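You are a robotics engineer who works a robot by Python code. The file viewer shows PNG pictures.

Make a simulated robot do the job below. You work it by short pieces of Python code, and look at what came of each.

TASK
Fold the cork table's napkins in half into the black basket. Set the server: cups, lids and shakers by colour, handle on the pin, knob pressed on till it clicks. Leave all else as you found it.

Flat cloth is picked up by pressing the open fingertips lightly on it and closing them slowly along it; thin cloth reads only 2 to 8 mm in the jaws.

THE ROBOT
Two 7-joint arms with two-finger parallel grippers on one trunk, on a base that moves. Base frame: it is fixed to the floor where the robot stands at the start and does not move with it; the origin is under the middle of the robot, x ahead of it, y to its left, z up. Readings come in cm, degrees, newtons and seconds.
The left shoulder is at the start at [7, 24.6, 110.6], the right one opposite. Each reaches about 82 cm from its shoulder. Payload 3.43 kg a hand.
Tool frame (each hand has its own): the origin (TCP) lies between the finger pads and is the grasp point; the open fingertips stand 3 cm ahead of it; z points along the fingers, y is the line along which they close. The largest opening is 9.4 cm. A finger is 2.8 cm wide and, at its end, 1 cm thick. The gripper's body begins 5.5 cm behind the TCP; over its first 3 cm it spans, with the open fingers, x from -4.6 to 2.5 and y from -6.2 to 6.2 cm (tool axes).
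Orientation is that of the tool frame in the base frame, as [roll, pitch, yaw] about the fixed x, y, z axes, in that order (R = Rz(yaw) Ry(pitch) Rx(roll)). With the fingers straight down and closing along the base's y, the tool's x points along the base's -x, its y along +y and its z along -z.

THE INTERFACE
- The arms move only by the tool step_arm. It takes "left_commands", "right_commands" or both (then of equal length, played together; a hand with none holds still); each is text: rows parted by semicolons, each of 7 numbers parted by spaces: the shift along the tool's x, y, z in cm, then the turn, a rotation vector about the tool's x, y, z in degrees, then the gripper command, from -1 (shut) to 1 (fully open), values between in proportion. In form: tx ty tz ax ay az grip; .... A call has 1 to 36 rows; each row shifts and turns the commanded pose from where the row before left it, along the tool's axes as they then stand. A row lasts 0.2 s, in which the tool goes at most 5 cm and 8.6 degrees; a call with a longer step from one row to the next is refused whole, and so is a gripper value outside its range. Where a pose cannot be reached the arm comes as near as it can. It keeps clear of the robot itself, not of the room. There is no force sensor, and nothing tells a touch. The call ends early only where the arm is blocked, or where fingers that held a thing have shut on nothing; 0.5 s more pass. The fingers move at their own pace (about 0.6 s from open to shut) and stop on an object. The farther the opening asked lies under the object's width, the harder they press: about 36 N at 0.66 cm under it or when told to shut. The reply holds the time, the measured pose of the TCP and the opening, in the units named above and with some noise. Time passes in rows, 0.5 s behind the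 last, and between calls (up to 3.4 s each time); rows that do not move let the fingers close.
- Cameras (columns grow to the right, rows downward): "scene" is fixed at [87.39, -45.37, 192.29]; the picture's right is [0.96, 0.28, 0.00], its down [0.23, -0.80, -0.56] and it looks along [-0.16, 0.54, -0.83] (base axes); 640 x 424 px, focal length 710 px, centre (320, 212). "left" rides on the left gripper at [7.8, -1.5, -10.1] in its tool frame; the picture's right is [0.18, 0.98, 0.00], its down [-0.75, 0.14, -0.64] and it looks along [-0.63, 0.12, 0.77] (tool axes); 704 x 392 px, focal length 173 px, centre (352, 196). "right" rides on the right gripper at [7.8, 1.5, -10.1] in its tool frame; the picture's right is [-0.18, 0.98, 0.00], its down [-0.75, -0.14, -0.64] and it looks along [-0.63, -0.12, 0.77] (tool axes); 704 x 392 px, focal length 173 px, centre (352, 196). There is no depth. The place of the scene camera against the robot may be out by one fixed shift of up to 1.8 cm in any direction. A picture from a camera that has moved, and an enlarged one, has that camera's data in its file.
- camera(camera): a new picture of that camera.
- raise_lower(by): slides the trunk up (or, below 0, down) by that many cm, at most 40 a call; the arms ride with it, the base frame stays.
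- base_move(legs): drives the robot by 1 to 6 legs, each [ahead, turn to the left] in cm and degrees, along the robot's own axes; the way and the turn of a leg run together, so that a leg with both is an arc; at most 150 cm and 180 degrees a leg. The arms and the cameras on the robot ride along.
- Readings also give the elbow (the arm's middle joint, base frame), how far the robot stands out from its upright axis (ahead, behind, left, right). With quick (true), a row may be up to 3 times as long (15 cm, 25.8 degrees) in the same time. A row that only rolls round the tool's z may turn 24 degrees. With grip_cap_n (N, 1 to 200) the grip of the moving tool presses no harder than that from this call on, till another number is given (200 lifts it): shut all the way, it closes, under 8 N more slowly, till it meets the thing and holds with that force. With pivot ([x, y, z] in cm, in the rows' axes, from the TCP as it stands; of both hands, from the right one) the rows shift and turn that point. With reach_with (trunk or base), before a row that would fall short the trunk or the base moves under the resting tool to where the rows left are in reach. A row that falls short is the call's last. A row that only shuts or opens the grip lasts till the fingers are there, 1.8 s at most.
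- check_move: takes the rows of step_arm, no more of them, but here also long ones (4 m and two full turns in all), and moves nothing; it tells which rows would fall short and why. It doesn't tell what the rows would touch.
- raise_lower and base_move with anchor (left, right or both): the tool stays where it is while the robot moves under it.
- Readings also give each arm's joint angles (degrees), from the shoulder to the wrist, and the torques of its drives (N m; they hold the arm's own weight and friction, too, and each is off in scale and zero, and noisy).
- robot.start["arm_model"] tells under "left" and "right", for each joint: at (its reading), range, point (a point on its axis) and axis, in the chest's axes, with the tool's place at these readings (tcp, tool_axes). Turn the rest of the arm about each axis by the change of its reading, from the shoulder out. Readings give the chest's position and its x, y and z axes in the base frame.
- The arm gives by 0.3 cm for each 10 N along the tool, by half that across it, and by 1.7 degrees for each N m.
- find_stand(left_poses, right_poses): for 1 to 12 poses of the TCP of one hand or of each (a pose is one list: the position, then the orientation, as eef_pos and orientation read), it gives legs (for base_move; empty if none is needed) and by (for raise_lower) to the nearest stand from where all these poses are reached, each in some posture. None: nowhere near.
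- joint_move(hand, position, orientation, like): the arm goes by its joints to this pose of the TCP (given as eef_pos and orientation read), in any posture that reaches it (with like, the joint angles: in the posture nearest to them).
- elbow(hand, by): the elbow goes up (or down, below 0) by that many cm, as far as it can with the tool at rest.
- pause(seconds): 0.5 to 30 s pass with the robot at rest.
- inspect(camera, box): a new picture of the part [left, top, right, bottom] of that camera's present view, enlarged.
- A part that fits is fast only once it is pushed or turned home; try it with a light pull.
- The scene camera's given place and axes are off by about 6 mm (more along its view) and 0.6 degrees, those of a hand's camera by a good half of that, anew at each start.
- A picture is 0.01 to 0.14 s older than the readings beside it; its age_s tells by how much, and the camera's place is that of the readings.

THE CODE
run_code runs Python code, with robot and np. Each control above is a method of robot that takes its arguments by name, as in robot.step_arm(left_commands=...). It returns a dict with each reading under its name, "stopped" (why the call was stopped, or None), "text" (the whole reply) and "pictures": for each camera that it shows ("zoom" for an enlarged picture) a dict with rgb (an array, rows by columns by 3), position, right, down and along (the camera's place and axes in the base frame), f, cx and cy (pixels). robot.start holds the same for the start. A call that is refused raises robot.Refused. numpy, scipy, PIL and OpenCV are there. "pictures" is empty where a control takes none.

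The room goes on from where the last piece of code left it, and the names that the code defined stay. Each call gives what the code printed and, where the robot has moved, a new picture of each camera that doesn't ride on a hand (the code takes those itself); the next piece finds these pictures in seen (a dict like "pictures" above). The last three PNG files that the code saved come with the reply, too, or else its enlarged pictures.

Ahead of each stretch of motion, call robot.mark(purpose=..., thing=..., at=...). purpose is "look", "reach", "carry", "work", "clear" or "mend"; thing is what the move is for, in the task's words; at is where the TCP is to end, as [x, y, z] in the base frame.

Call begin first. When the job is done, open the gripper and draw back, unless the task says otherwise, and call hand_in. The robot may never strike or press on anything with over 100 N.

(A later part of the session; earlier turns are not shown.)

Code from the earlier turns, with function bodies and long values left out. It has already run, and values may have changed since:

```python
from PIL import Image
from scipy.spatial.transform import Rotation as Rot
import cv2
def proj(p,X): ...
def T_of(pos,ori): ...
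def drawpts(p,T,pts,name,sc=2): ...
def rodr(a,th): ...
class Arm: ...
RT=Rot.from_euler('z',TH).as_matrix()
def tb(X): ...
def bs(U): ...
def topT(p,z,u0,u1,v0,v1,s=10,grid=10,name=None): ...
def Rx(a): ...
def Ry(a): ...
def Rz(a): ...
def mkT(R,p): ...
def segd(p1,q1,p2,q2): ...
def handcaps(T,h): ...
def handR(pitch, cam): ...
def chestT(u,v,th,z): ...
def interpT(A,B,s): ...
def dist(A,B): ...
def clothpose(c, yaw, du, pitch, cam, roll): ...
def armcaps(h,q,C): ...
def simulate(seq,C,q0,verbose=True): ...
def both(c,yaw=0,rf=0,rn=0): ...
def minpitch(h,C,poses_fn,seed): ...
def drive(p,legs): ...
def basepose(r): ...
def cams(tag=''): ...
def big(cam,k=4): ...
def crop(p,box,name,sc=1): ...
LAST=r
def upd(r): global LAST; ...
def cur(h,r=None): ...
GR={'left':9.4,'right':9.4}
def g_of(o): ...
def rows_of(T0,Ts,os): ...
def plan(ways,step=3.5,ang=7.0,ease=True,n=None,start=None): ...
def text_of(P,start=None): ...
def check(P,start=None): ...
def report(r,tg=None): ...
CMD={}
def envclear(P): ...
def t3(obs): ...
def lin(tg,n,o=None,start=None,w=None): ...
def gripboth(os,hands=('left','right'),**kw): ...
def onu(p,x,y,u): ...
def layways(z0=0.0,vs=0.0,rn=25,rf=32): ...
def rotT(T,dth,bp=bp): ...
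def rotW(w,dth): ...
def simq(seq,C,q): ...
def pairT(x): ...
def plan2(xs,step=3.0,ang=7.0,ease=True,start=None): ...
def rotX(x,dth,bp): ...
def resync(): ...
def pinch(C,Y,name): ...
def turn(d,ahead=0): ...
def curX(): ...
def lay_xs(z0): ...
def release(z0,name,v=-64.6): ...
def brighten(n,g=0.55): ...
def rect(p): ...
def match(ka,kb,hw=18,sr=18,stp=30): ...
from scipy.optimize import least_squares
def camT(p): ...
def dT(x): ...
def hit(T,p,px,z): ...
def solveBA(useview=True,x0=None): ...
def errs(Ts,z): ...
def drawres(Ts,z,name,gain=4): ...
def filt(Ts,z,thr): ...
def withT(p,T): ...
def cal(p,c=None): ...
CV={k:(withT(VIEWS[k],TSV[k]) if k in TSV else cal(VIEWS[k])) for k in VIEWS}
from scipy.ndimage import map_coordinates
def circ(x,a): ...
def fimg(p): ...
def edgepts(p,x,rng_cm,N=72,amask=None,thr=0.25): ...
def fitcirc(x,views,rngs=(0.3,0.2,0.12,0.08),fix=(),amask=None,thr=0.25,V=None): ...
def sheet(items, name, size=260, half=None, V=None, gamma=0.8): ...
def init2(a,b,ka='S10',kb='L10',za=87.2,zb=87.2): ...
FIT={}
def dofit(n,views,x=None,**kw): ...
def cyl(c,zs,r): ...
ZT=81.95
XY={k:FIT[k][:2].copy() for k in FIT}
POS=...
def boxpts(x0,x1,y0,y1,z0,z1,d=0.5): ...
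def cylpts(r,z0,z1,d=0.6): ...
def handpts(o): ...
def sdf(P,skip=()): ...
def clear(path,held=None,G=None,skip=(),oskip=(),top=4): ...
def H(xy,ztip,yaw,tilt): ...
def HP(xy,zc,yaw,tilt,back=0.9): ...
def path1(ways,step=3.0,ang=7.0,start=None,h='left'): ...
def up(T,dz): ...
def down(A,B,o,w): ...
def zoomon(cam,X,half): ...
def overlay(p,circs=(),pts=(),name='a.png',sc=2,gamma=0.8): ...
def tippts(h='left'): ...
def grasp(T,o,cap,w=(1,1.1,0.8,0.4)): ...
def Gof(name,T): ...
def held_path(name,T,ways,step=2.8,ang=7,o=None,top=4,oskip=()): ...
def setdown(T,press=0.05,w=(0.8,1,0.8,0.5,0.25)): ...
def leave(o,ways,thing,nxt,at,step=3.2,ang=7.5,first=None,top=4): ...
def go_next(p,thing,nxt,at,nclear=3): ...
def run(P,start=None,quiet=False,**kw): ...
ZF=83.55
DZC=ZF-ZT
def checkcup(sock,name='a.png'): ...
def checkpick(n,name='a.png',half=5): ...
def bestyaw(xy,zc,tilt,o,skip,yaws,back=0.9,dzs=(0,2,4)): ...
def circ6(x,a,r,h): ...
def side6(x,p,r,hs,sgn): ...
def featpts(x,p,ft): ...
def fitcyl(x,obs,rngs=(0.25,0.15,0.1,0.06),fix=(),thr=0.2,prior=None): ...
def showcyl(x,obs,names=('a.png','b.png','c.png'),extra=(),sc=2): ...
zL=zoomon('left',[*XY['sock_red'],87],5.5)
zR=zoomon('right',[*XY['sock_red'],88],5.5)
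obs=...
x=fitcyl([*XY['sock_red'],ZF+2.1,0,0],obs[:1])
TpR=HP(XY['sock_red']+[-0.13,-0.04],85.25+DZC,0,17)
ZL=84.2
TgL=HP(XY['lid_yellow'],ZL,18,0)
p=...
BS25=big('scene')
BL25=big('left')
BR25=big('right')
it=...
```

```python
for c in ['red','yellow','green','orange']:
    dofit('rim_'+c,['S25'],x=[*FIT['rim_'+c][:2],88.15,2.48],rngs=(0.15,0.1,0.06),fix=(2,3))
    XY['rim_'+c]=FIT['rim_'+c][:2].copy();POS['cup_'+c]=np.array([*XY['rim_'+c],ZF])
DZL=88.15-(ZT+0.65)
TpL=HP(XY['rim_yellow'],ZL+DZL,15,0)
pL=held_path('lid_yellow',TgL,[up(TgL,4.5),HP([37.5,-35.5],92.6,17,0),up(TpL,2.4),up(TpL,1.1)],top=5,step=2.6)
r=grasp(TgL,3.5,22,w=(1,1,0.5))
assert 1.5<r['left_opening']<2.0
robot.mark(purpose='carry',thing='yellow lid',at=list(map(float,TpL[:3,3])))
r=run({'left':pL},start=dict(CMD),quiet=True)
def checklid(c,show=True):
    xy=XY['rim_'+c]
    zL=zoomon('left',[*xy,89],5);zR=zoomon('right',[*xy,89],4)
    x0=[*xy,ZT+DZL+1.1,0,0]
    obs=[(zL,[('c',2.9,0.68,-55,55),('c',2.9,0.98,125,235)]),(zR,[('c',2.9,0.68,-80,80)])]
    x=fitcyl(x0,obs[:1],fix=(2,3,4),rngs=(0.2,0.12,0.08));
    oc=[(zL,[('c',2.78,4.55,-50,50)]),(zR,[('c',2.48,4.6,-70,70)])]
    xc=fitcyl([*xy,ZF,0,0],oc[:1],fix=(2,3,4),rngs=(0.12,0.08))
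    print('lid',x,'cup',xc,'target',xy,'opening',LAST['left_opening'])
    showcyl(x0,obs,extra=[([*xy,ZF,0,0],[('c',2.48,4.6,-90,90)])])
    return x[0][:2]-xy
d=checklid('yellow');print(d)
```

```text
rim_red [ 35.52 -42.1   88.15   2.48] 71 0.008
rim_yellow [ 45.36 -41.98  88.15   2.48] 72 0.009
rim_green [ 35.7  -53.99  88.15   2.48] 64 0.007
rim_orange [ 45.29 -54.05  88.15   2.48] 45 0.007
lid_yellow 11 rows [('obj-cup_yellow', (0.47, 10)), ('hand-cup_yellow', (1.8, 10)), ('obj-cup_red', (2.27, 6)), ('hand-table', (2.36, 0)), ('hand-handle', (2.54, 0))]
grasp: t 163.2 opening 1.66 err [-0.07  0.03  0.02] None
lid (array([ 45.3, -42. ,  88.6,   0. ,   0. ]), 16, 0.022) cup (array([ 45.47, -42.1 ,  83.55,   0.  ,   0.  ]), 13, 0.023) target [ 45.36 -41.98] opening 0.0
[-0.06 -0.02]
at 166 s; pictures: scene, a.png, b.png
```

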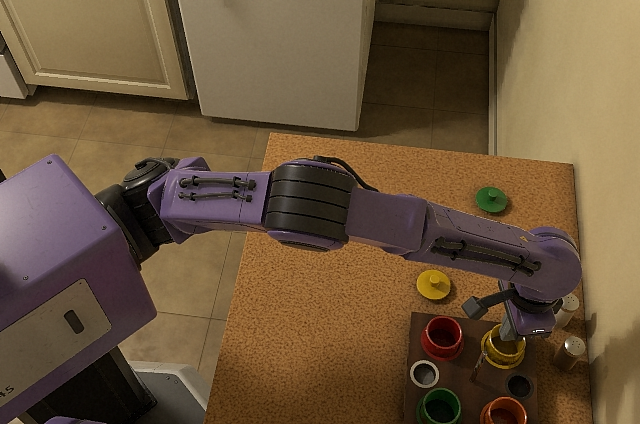

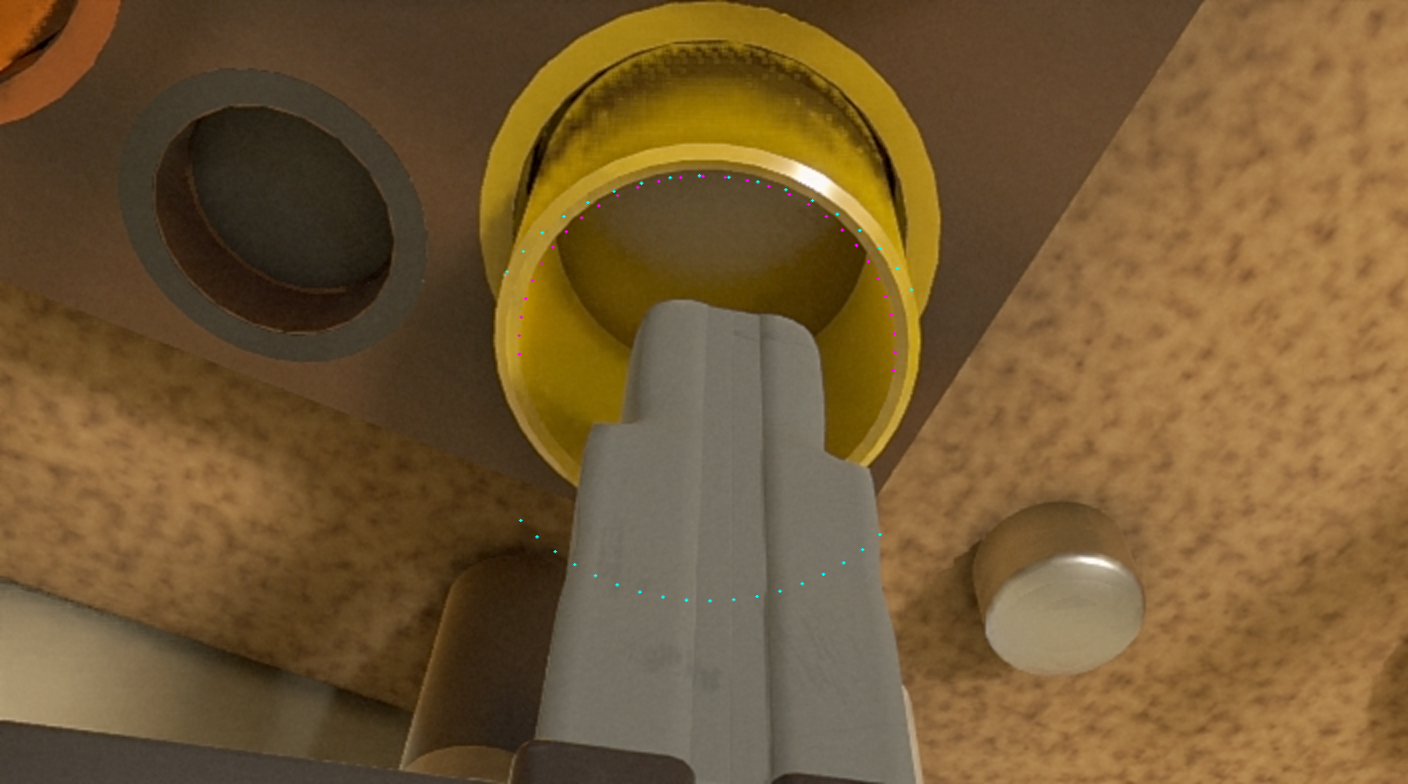

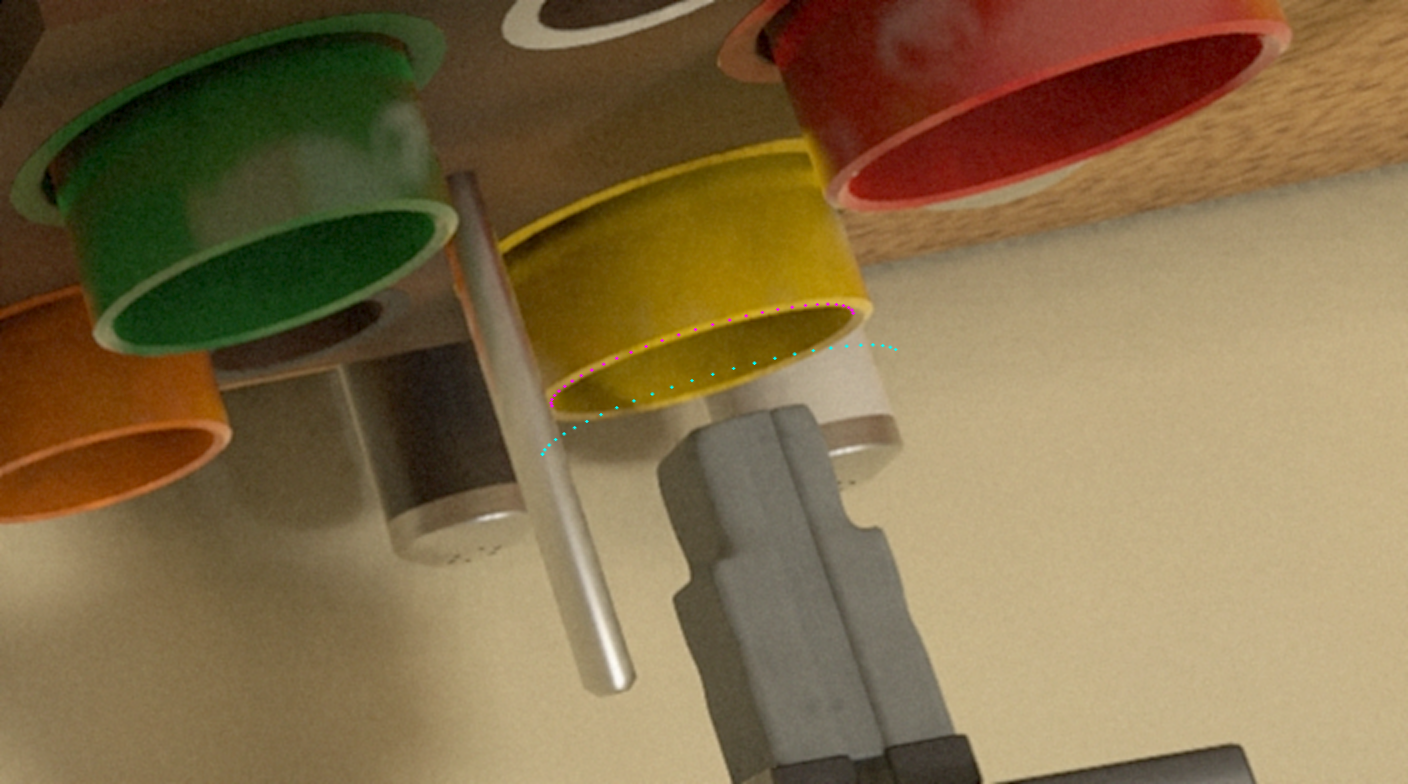

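```python
print([round(float(o),2) for T,o in pL])
def held_path(name,T,ways,step=2.8,ang=7,top=4,oskip=()):
    p=[(t,0.0) for t,_ in path1([(w,0) for w in ways],step=step,ang=ang,start=T)]
    wd={'cup':5.5,'lid':1.8,'sh':3.2,'handle':2.8,'knob':3.1}[name.split('_')[0]]
    print(name,len(p),'rows',clear([(t,wd) for t,_ in p],name,Gof(name,T),top=top,oskip=oskip))
    return p
zs=zoomon('scene',FIT['lid_yellow'][:3],4)
print(fitcirc(FIT['lid_yellow'],['z'],rngs=(0.2,0.12,0.08),fix=(2,3),V={'z':zs}),fitcirc(FIT['lid_yellow'],['S10'],rngs=(0.2,0.12,0.08),fix=(2,3)))
overlay(zs,[FIT['lid_yellow']])
```

```text
[2.82, 1.34, 0.0, 0.0, 0.0, 0.0, 0.0, 0.0, 0.0, 0.0, 0.0]
(array([ 33.97, -30.96,  82.94,   2.9 ]), 70, 0.014390275156563952) (array([ 33.95, -31.01,  82.94,   2.9 ]), 68, 0.016973416323234243)
at 166 s; pictures: a.png
```

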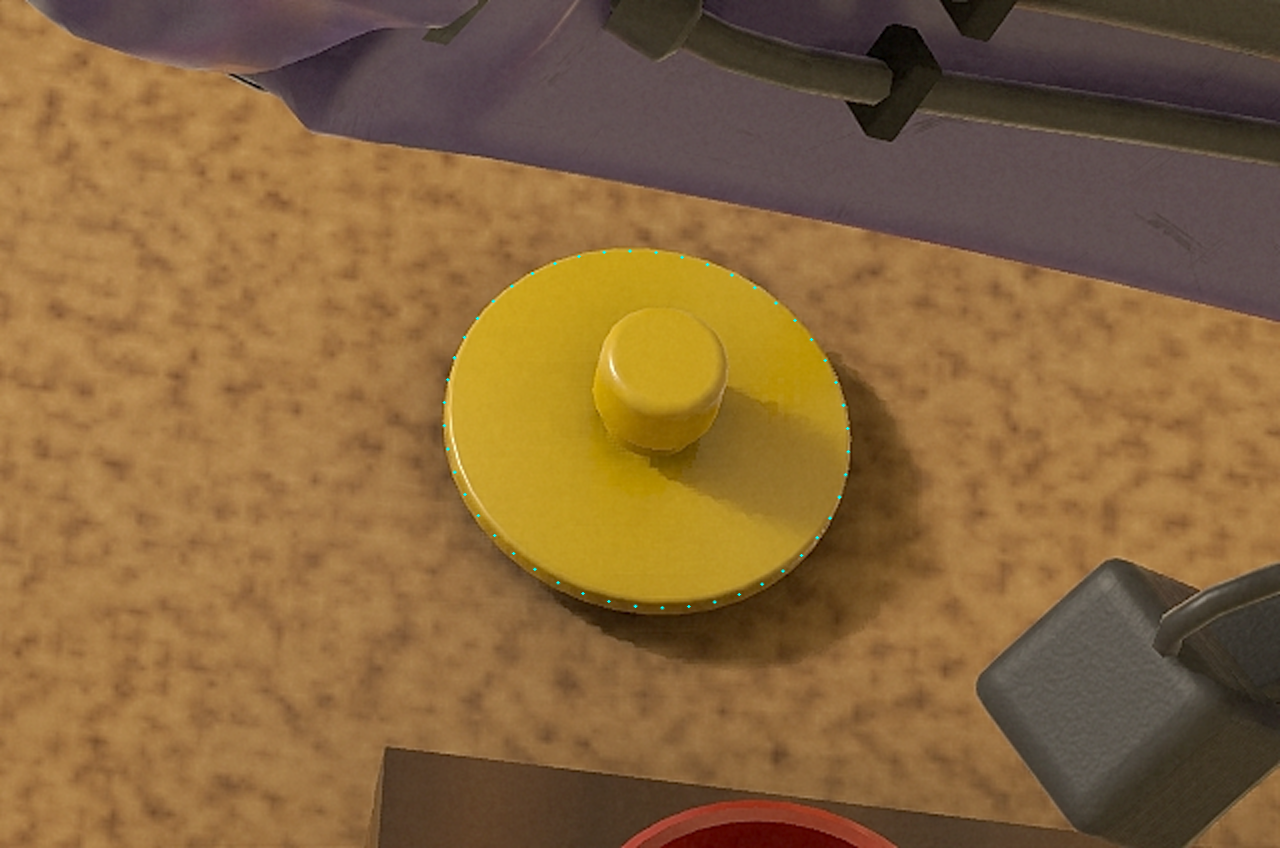

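```python
XY['lid_yellow']=np.array([33.95,-30.98]);POS['lid_yellow'][:2]=XY['lid_yellow']
TgL=HP(XY['lid_yellow'],ZL-0.05,18,0)
p=path1([(HP([38,-35],91,17,0),3.5),(up(TgL,4.0),3.5),(up(TgL,2.3),3.5)],step=3)
p=[(T,3.5) for T,o in p];print(clear(p))
robot.mark(purpose='mend',thing='yellow lid',at=list(map(float,TgL[:3,3])))
r=run({'left':p},start=dict(CMD),quiet=True)
r=grasp(TgL,3.5,22,w=(1,1,0.5))
assert 1.5<r['left_opening']<2.0
TpL=HP(XY['rim_yellow'],ZL-0.05+DZL,15,0)
pL=held_path('lid_yellow',TgL,[up(TgL,4.5),HP([37.5,-35.5],92.6,17,0),up(TpL,2.4),up(TpL,1.1)],top=5,step=2.6)
robot.mark(purpose='carry',thing='yellow lid',at=list(map(float,TpL[:3,3])))
r=run({'left':pL},start=dict(CMD),quiet=True)
d=checklid('yellow');print(d)
```

```text
[('hand-lid_yellow', (1.05, 8)), ('hand-cup_yellow', (1.84, 0)), ('hand-cup_red', (2.48, 3)), ('hand-handle', (3.16, 8))]
grasp: t 170.4 opening 1.66 err [-0.06  0.06  0.06] None
lid_yellow 12 rows [('obj-cup_yellow', (0.47, 11)), ('hand-cup_yellow', (1.75, 11)), ('hand-table', (2.21, 0)), ('obj-cup_red', (2.31, 6)), ('hand-handle', (2.46, 0))]
lid (array([ 45.26, -42.08,  88.6 ,   0.  ,   0.  ]), 22, 0.031) cup (array([ 45.36, -41.82,  83.55,   0.  ,   0.  ]), 13, 0.028) target [ 45.36 -41.98] opening 1.66
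[-0.1 -0.1]
at 173 s; pictures: scene, a.png, b.png
```

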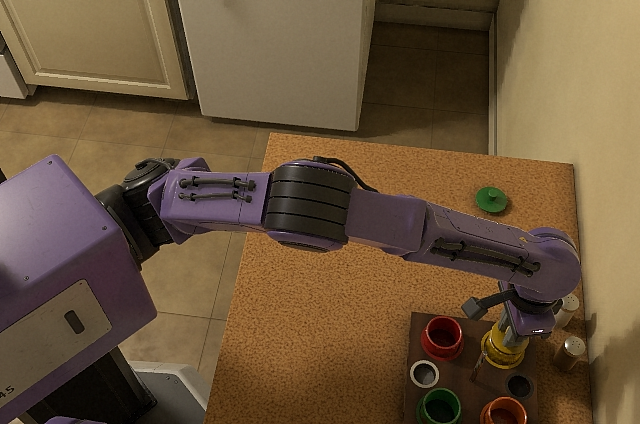

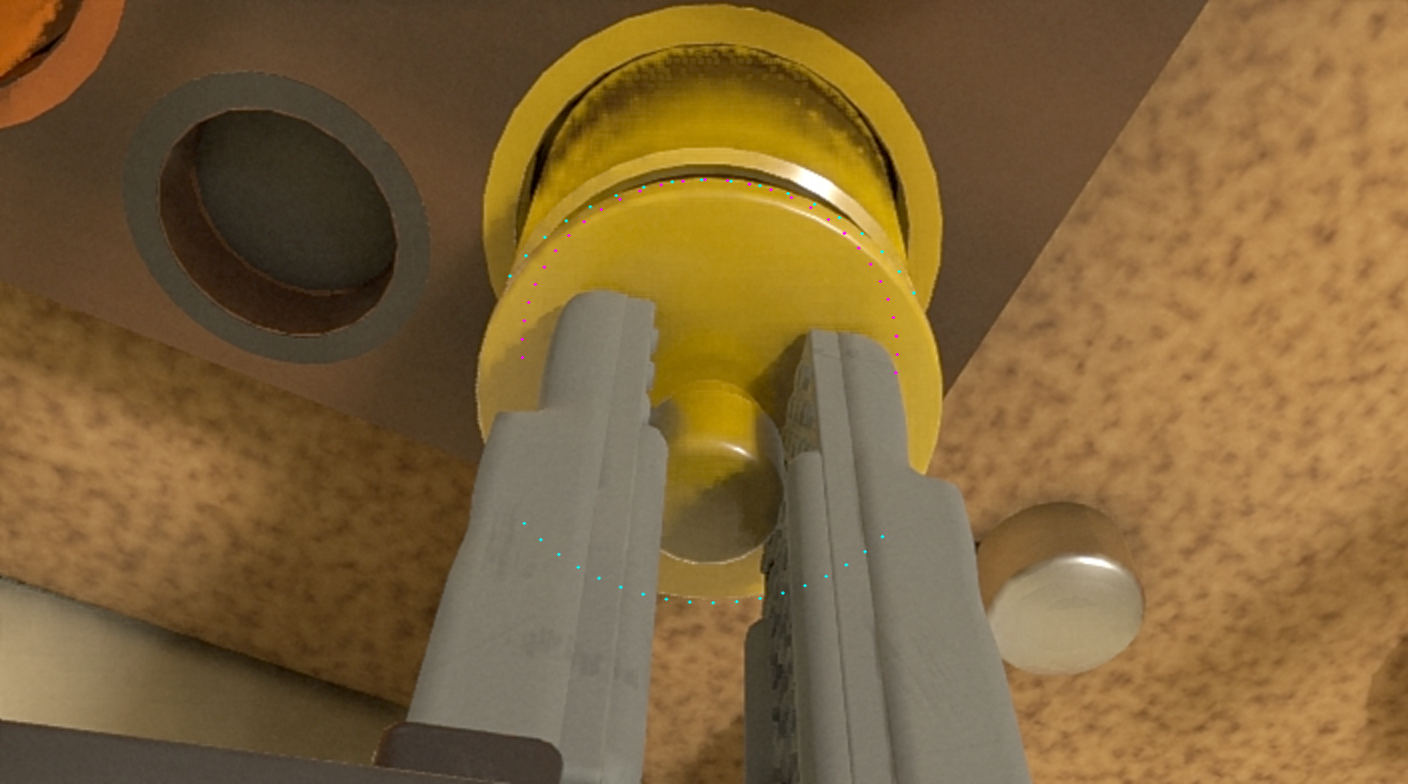

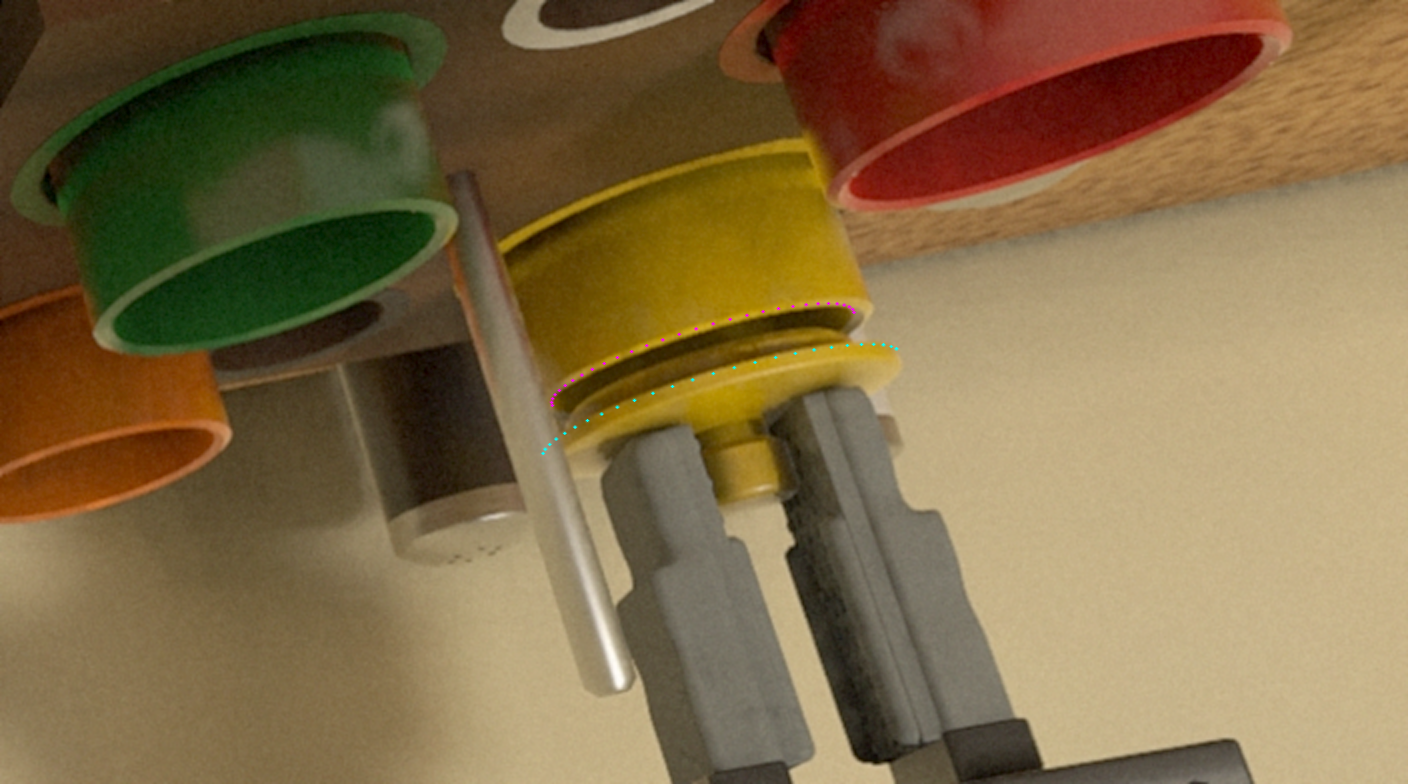

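```python
robot.mark(purpose='work',thing='yellow lid',at=list(map(float,TpL[:3,3])))
e=setdown(TpL,press=0.25,w=(0.8,1,0.8,0.4))
zR=zoomon('right',[*XY['rim_yellow'],88],3.5)
overlay(zR,[[*XY['rim_yellow'],88.5,2.9]],name='a.png')
```

```text
setdown: t 174.3 opening 1.66 err [-0.01  0.03  0.26] ang 0.22 None
at 174 s; pictures: scene, a.png
```

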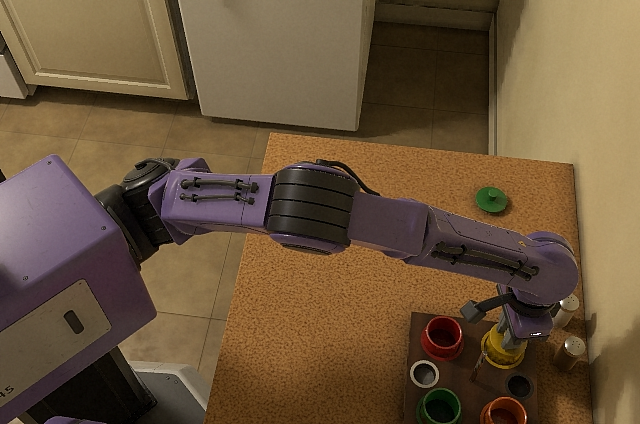

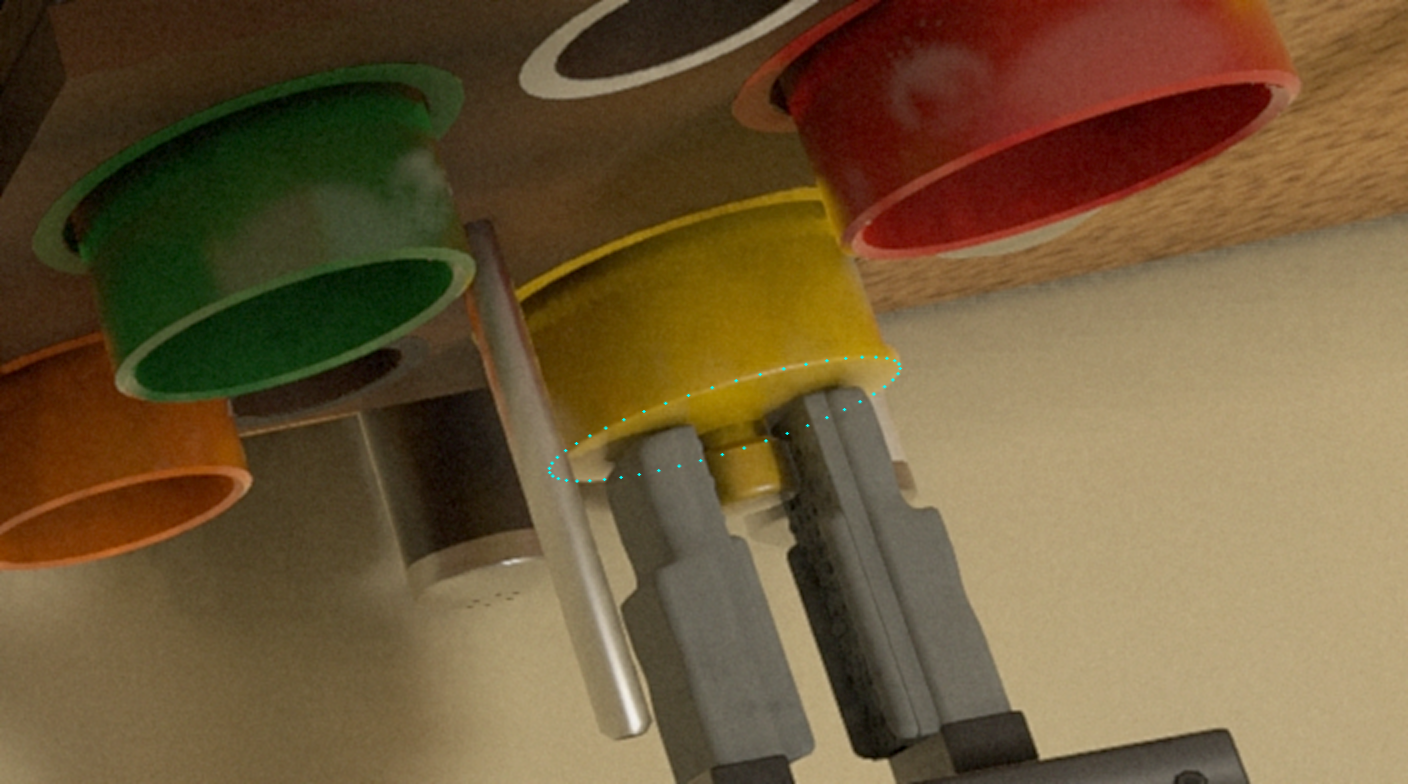

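```python
def leave2(o,ways,dz=0.25,step=3.2,ang=7.5,top=4):
    T=up(CMD['left'],dz);GR['left']=o
    p=path1(ways,step=step,ang=ang,start=T)
    print('leave',len(p),'rows',clear(p,top=top))
    return [(T,o)]+p
def next_lid(prev,c,yaw0,yaw1,via_in,via_out):
    global TgL,TpL
    POS['lid_'+prev]=np.array([*XY['rim_'+prev],ZT+DZL])
    n='lid_'+c
    TgL=HP(XY[n],ZL-0.05,yaw0,0);TpL=HP(XY['rim_'+c],ZL-0.05+DZL,yaw1,0)
    p=leave2(3.5,[(up(CMD['left'],3.0),3.5)]+[(w,3.5) for w in via_in]+[(up(TgL,4.0),3.5),(up(TgL,2.3),3.5)])
    pL=held_path(n,TgL,[up(TgL,4.0)]+via_out+[up(TpL,2.4),up(TpL,1.1)],top=5,step=2.8)
    return p,pL
def do_lid(prev,c,p,pL):
    n='lid_'+c
    r=go_next(p,prev+' lid',c+' lid',TgL)
    d=checkpick(n,name='c.png');assert np.linalg.norm(d)<0.2
    r=grasp(TgL,3.5,22,w=(1,1,0.5))
    assert 1.5<r['left_opening']<2.0
    robot.mark(purpose='carry',thing=c+' lid',at=list(map(float,TpL[:3,3])))
    r=run({'left':pL},start=dict(CMD),quiet=True)
    d=checklid(c);print(d)
p,pL=next_lid('yellow','red',10,5,[HP([46.3,-31],92.5,12,0)],[HP([44.5,-29],91.3,8,0),HP([38,-38.5],92.6,6,0)])
```

```text
leave 11 rows [('hand-lid_yellow', (0.83, 0)), ('hand-lid_red', (1.05, 10)), ('hand-cup_yellow', (1.81, 0)), ('hand-table', (3.6, 10))]
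lid_red 13 rows [('obj-cup_red', (0.47, 12)), ('hand-cup_red', (1.75, 12)), ('hand-table', (2.38, 0)), ('obj-handle', (2.52, 3)), ('hand-pin', (2.83, 12))]
at 174 s; pictures: none, as the robot has not moved
```

```python
do_lid('yellow','red',p,pL)
```

```text
at 177.5 [ 46.55 -20.86  88.56] [128.2, 38.8, -50.5, 64.2, 43.9, -69.8, -1.1] None
lid_red (array([ 46.52, -20.9 ,  82.93,   2.88]), 44, 0.010987015411856735) [ 46.59 -20.93  82.93   2.88]
grasp: t 179.8 opening 1.66 err [-0.06  0.05  0.08] None
lid (array([ 35.37, -42.04,  88.6 ,   0.  ,   0.  ]), 23, 0.022) cup (array([ 35.45, -42.12,  83.55,   0.  ,   0.  ]), 16, 0.002) target [ 35.52 -42.1 ] opening 1.66
[-0.15  0.06]
at 183 s; pictures: scene, c.png, a.png, b.png
```

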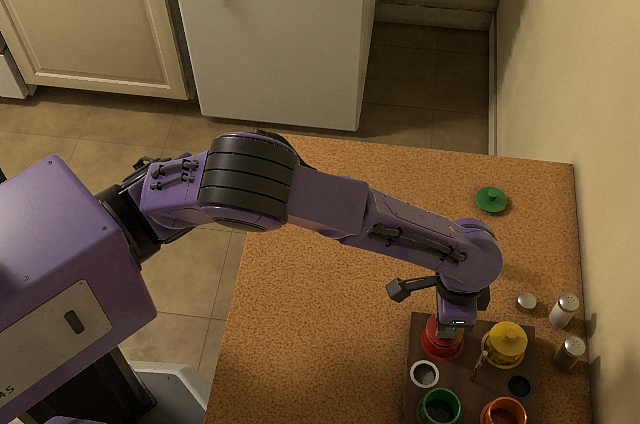

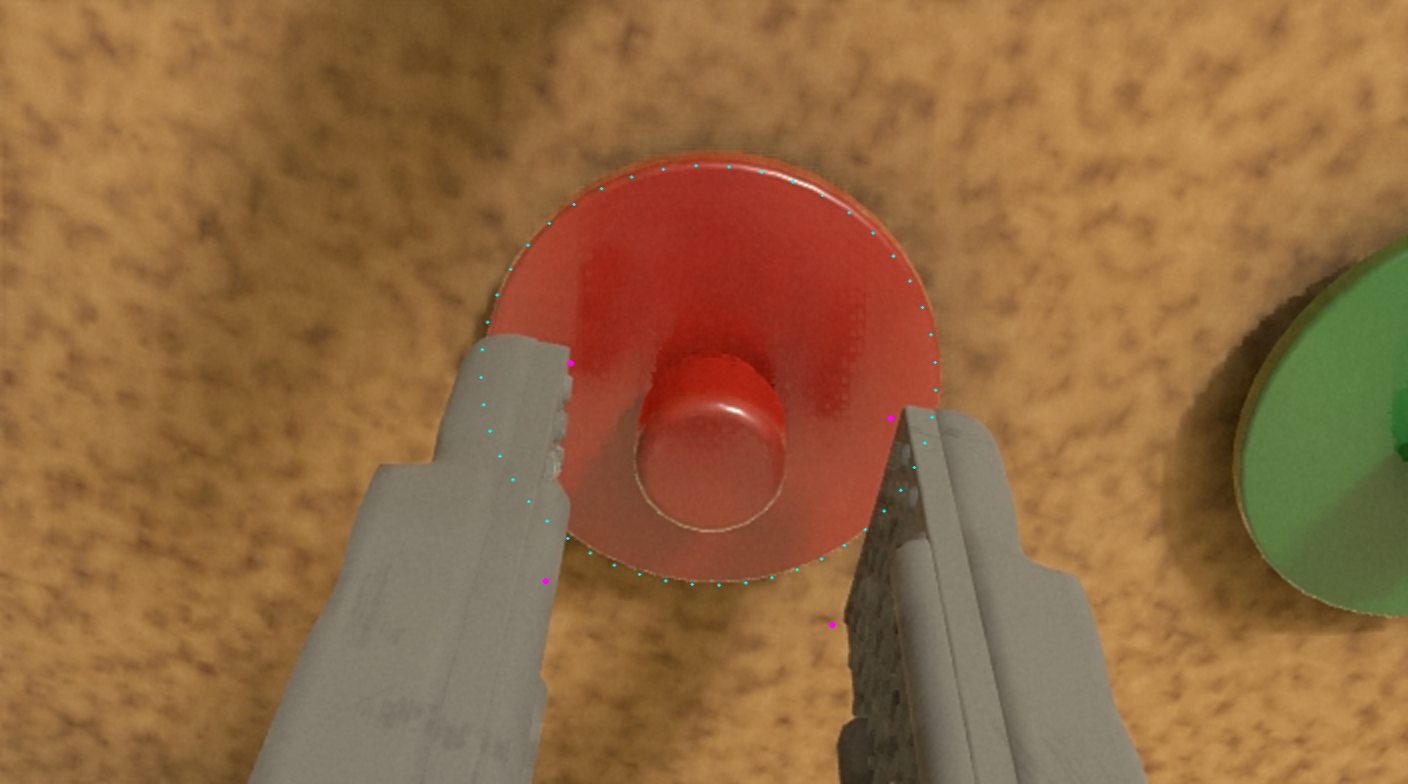

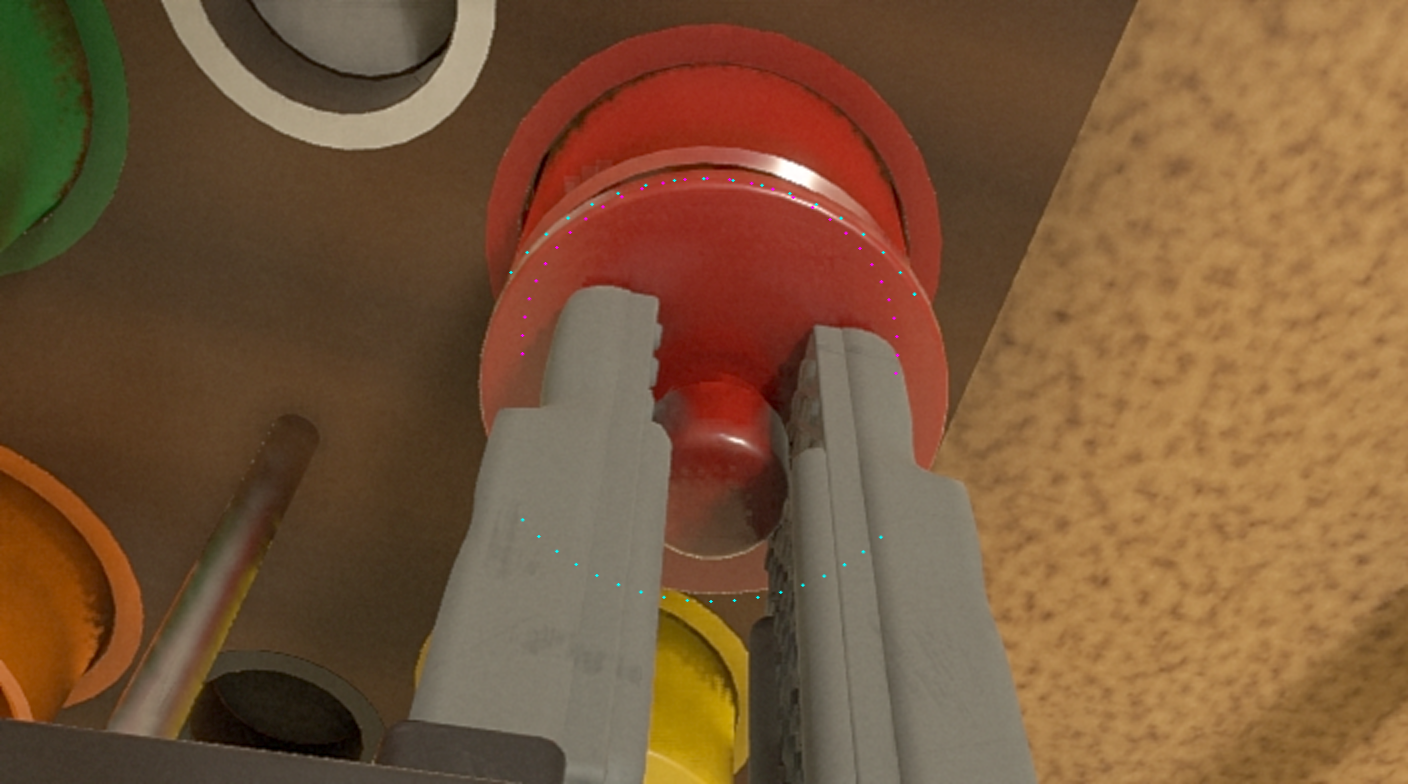

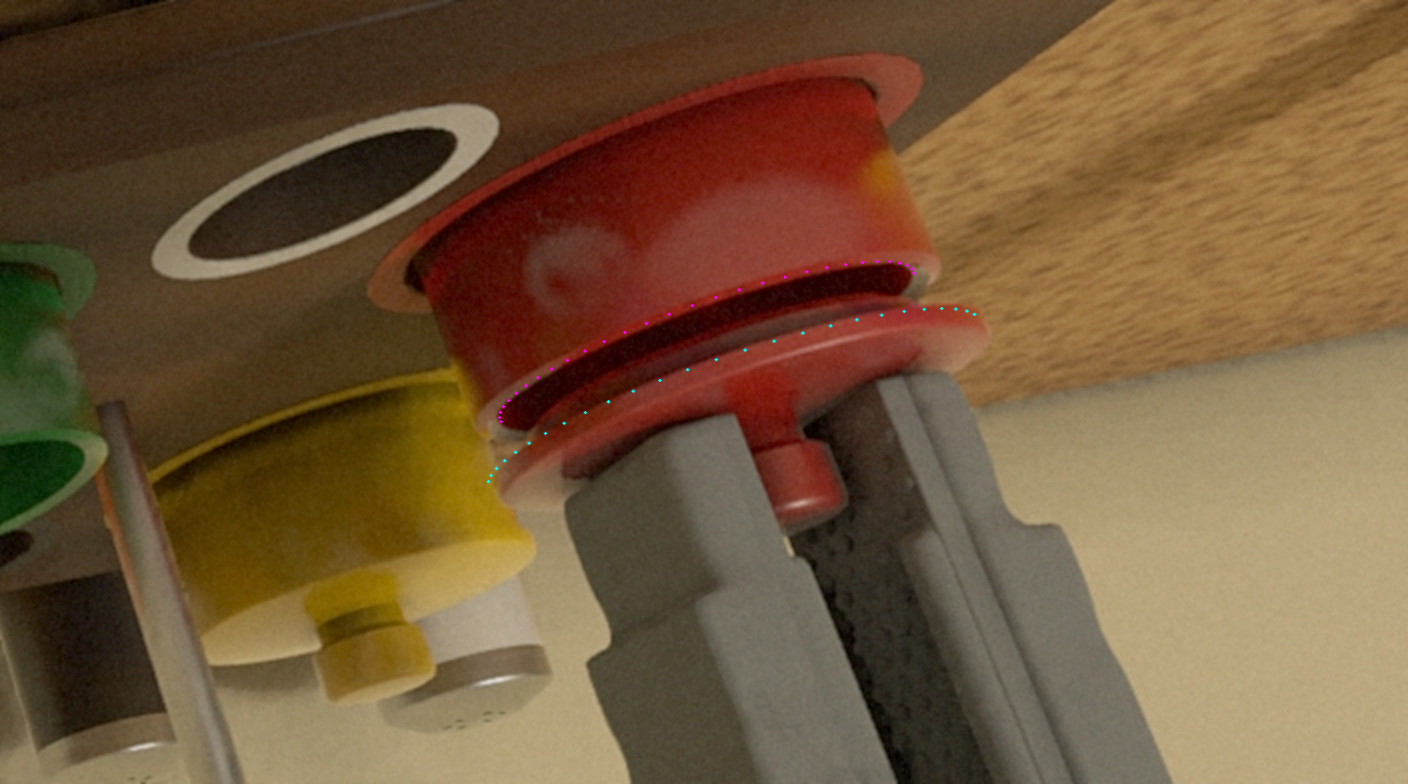

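```python
def shift(T,d): T=T.copy();T[:3,3]+=RT@np.array([d[0],d[1],0]);return T
def seat(c,d,press=0.25):
    global TpL
    TpL=shift(TpL,d)
    robot.mark(purpose='work',thing=c+' lid',at=list(map(float,TpL[:3,3])))
    Tt=up(TpL,-press)
    p=[(up(TpL,0.8),0)]+down(up(TpL,0.8),Tt,0,[1,0.9,0.5])
    r=run({'left':p},start=dict(CMD),quiet=True)
    e=(cur('left')[:3,3]-Tt[:3,3])@RT;print('seat err',e,r['left_opening'])
    return e
e=seat('red',[0.08,-0.08])
p,pL=next_lid('red','orange',-8,-10,[HP([31.8,-32],92.5,-3,0),HP([31.6,-23],90.5,-7,0)],[HP([33,-22],94,-8,0),HP([44,-32],95,-10,0),HP([47.5,-43],94.5,-10,0),HP([46.5,-51.5],93.8,-10,0)])
p,pL=next_lid('red','orange',-8,-10,[HP([31.8,-32],92.5,-3,0),HP([31.6,-23],90.5,-7,0)],[HP([32.3,-26],90,-8,0),HP([40,-34],93,-10,0),HP([46.8,-43],94.3,-10,0),HP([46.6,-51.5],93.8,-10,0)])
```

```text
seat err [-0.08  0.05  0.26] 1.66
leave 11 rows [('hand-lid_red', (0.74, 0)), ('hand-lid_orange', (1.05, 10)), ('hand-cup_red', (1.88, 0)), ('hand-handle', (2.4, 10))]
lid_orange 20 rows [('obj-handle', (0.45, 5)), ('obj-cup_orange', (0.47, 19)), ('hand-handle', (1.46, 0)), ('obj-lid_yellow', (1.74, 14)), ('hand-cup_orange', (1.75, 19))]
leave 11 rows [('hand-lid_red', (0.74, 0)), ('hand-lid_orange', (1.05, 10)), ('hand-cup_red', (1.88, 0)), ('hand-handle', (2.4, 10))]
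lid_orange 19 rows [('obj-cup_orange', (0.47, 18)), ('obj-lid_yellow', (1.23, 10)), ('hand-handle', (1.45, 0)), ('hand-cup_orange', (1.75, 18)), ('hand-table', (2.38, 0))]
at 184 s; pictures: scene
```

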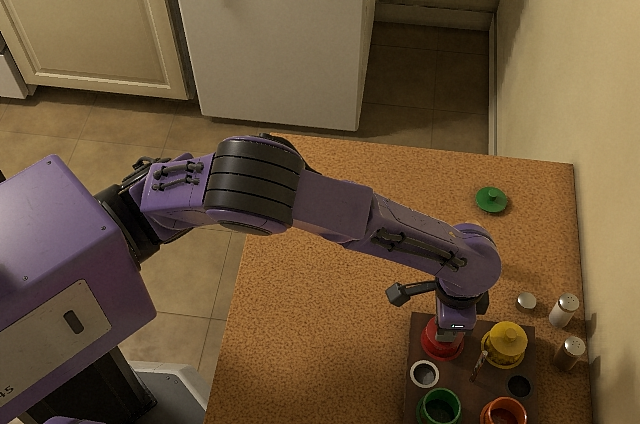

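```python
p,pL=next_lid('red','orange',-8,-10,[HP([31.8,-32],92.5,-3,0),HP([31.6,-23],90.5,-7,0)],[HP([32.3,-26],90.5,-8,0),HP([40,-34],94,-10,0),HP([46.8,-43],95,-10,0),HP([46.6,-51.5],94,-10,0)])
do_lid('red','orange',p,pL)
```

```text
leave 11 rows [('hand-lid_red', (0.74, 0)), ('hand-lid_orange', (1.05, 10)), ('hand-cup_red', (1.88, 0)), ('hand-handle', (2.4, 10))]
lid_orange 19 rows [('obj-cup_orange', (0.47, 18)), ('hand-handle', (1.46, 0)), ('hand-cup_orange', (1.75, 18)), ('obj-lid_yellow', (2.04, 10)), ('obj-handle', (2.37, 3))]
at 187.6 [ 32.31 -20.37  88.59] [151.0, 27.7, -62.0, 104.7, 33.3, -46.7, -35.9] None
lid_orange (array([ 32.33, -20.32,  82.95,   2.89]), 50, 0.011744479578100925) [ 32.39 -20.39  82.95   2.89]
grasp: t 189.7 opening 1.66 err [-0.09  0.04  0.06] None
lid (array([ 45.12, -54.03,  88.6 ,   0.  ,   0.  ]), 22, 0.025) cup (array([ 45.35, -53.95,  83.55,   0.  ,   0.  ]), 13, 0.032) target [ 45.29 -54.05] opening 1.66
[-0.17  0.02]
at 194 s; pictures: scene, c.png, a.png, b.png
```

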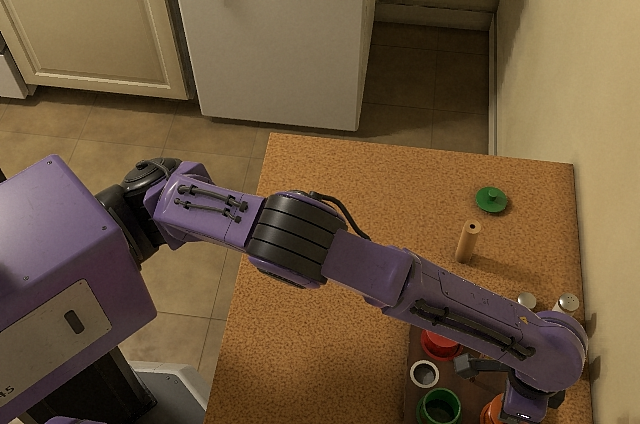

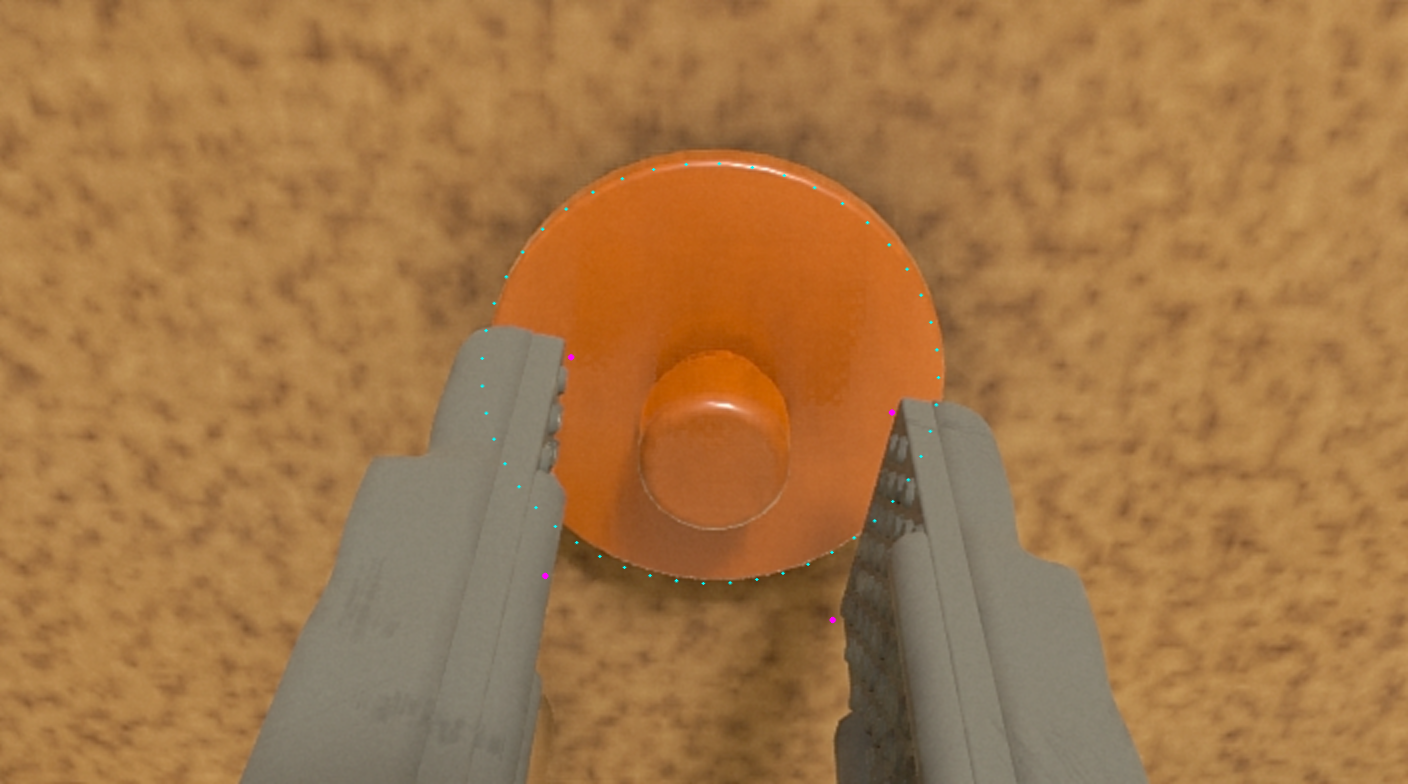

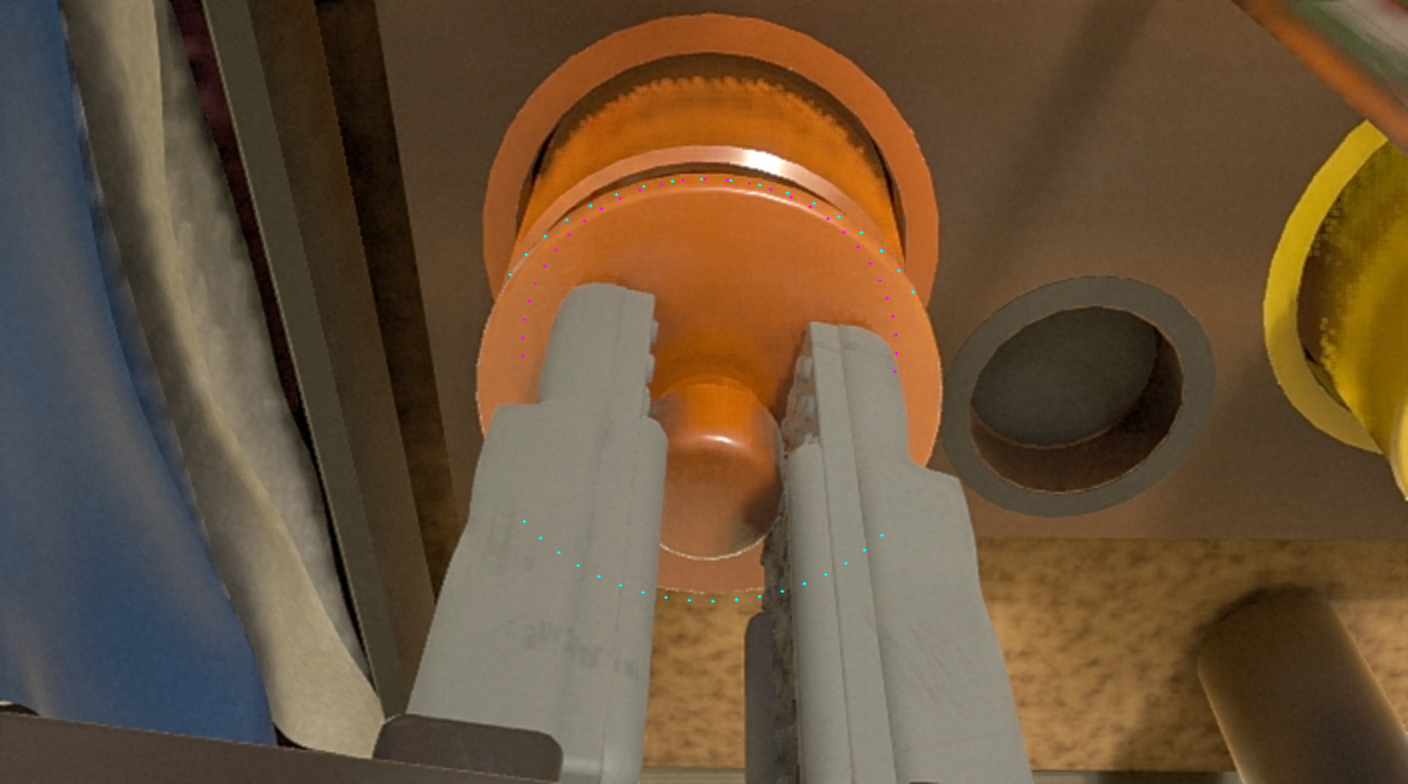

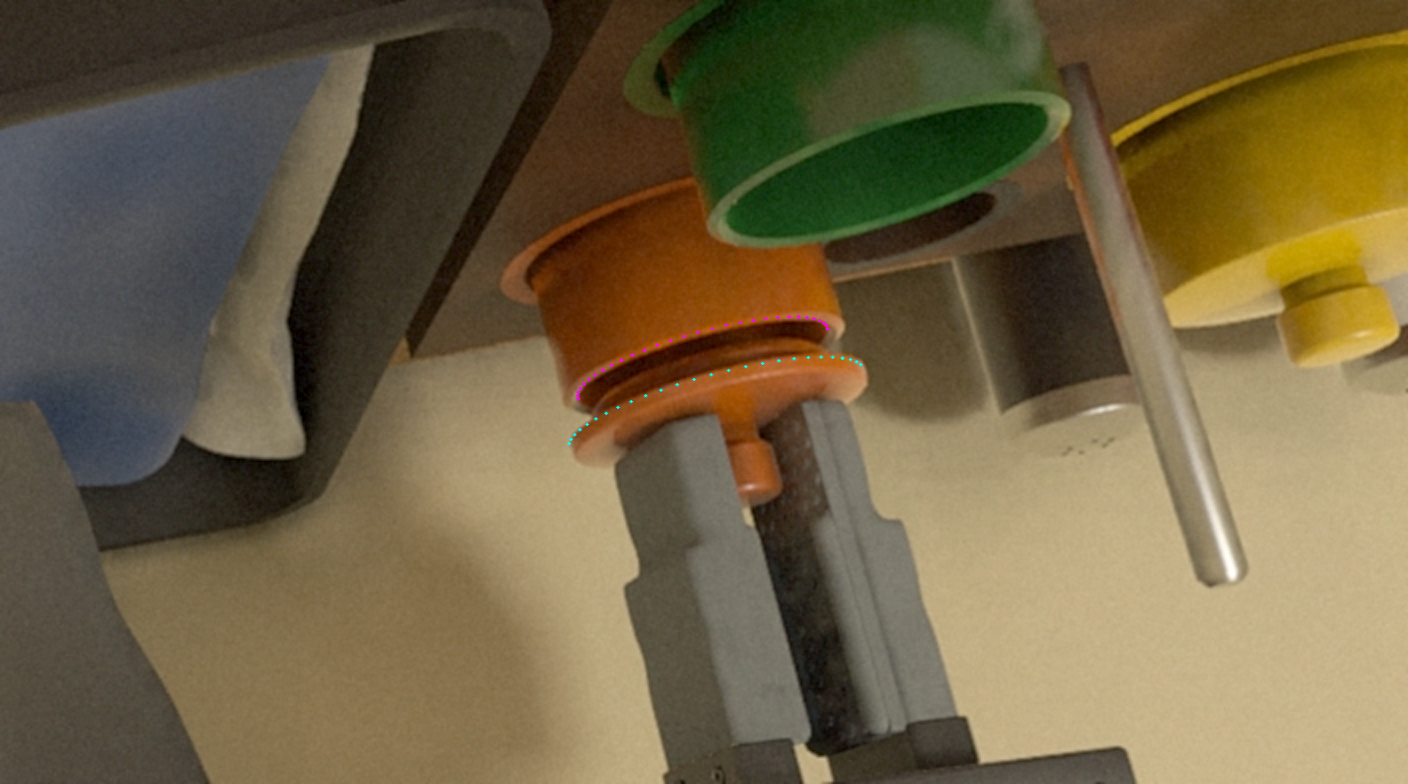

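```python
e=seat('orange',[0.07,-0.02])
p,pL=next_lid('orange','green',10,-5,[HP([47.2,-47],94.5,-6,0),HP([46.8,-33],94,0,0),HP([45.5,-19],91,7,0)],[HP([45.2,-21],91.5,6,0),HP([42.5,-32],94,3,0),HP([34.5,-42],95,0,0),HP([33.8,-50],94,-4,0)])
```

```text
seat err [-0.02  0.04  0.23] 1.66
leave 18 rows [('hand-lid_orange', (0.82, 0)), ('hand-lid_green', (1.05, 17)), ('hand-cup_orange', (1.86, 0)), ('hand-lid_yellow', (2.96, 6))]
lid_green 22 rows [('obj-cup_green', (0.47, 21)), ('obj-handle', (1.32, 7)), ('hand-cup_green', (1.75, 21)), ('obj-lid_red', (2.11, 16)), ('hand-table', (2.36, 0))]
at 195 s; pictures: scene
```

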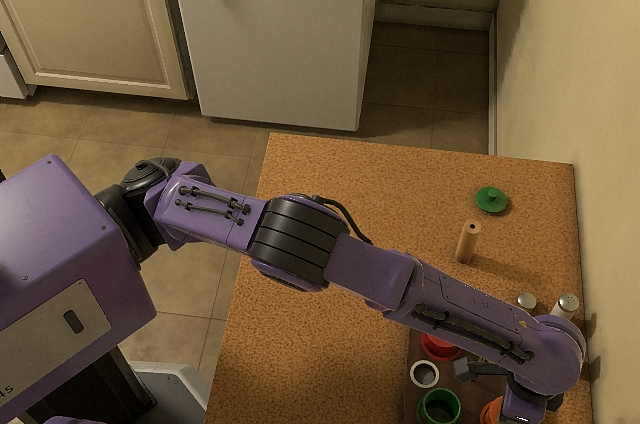

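```python
p,pL=next_lid('orange','green',10,-5,[HP([47.2,-47],94.5,-6,0),HP([46.8,-33],94,0,0),HP([45.5,-19],91,7,0)],[HP([45.8,-21.5],92.5,6,0),HP([43,-32],95,3,0),HP([34.5,-42],95.2,0,0),HP([33.8,-50],94,-4,0)])
do_lid('orange','green',p,pL)
```

```text
leave 18 rows [('hand-lid_orange', (0.82, 0)), ('hand-lid_green', (1.05, 17)), ('hand-cup_orange', (1.86, 0)), ('hand-lid_yellow', (2.96, 6))]
lid_green 22 rows [('obj-cup_green', (0.47, 21)), ('hand-cup_green', (1.75, 21)), ('obj-handle', (1.97, 7)), ('obj-lid_red', (2.27, 16)), ('hand-table', (2.38, 0))]
at 200.0 [ 43.6  -11.52  88.56] [134.5, 49.0, -57.2, 59.9, 40.9, -71.8, -8.1] None
lid_green (array([ 43.64, -11.51,  82.94,   2.89]), 47, 0.011555979883107883) [ 43.67 -11.56  82.94   2.89]
grasp: t 202.1 opening 1.66 err [-0.02  0.06  0.09] None
lid (array([ 35.66, -53.92,  88.6 ,   0.  ,   0.  ]), 23, 0.017) cup (array([ 35.83, -54.  ,  83.55,   0.  ,   0.  ]), 16, 0.01) target [ 35.7  -53.99] opening 1.66
[-0.04  0.07]
at 207 s; pictures: scene, c.png, a.png, b.png
```

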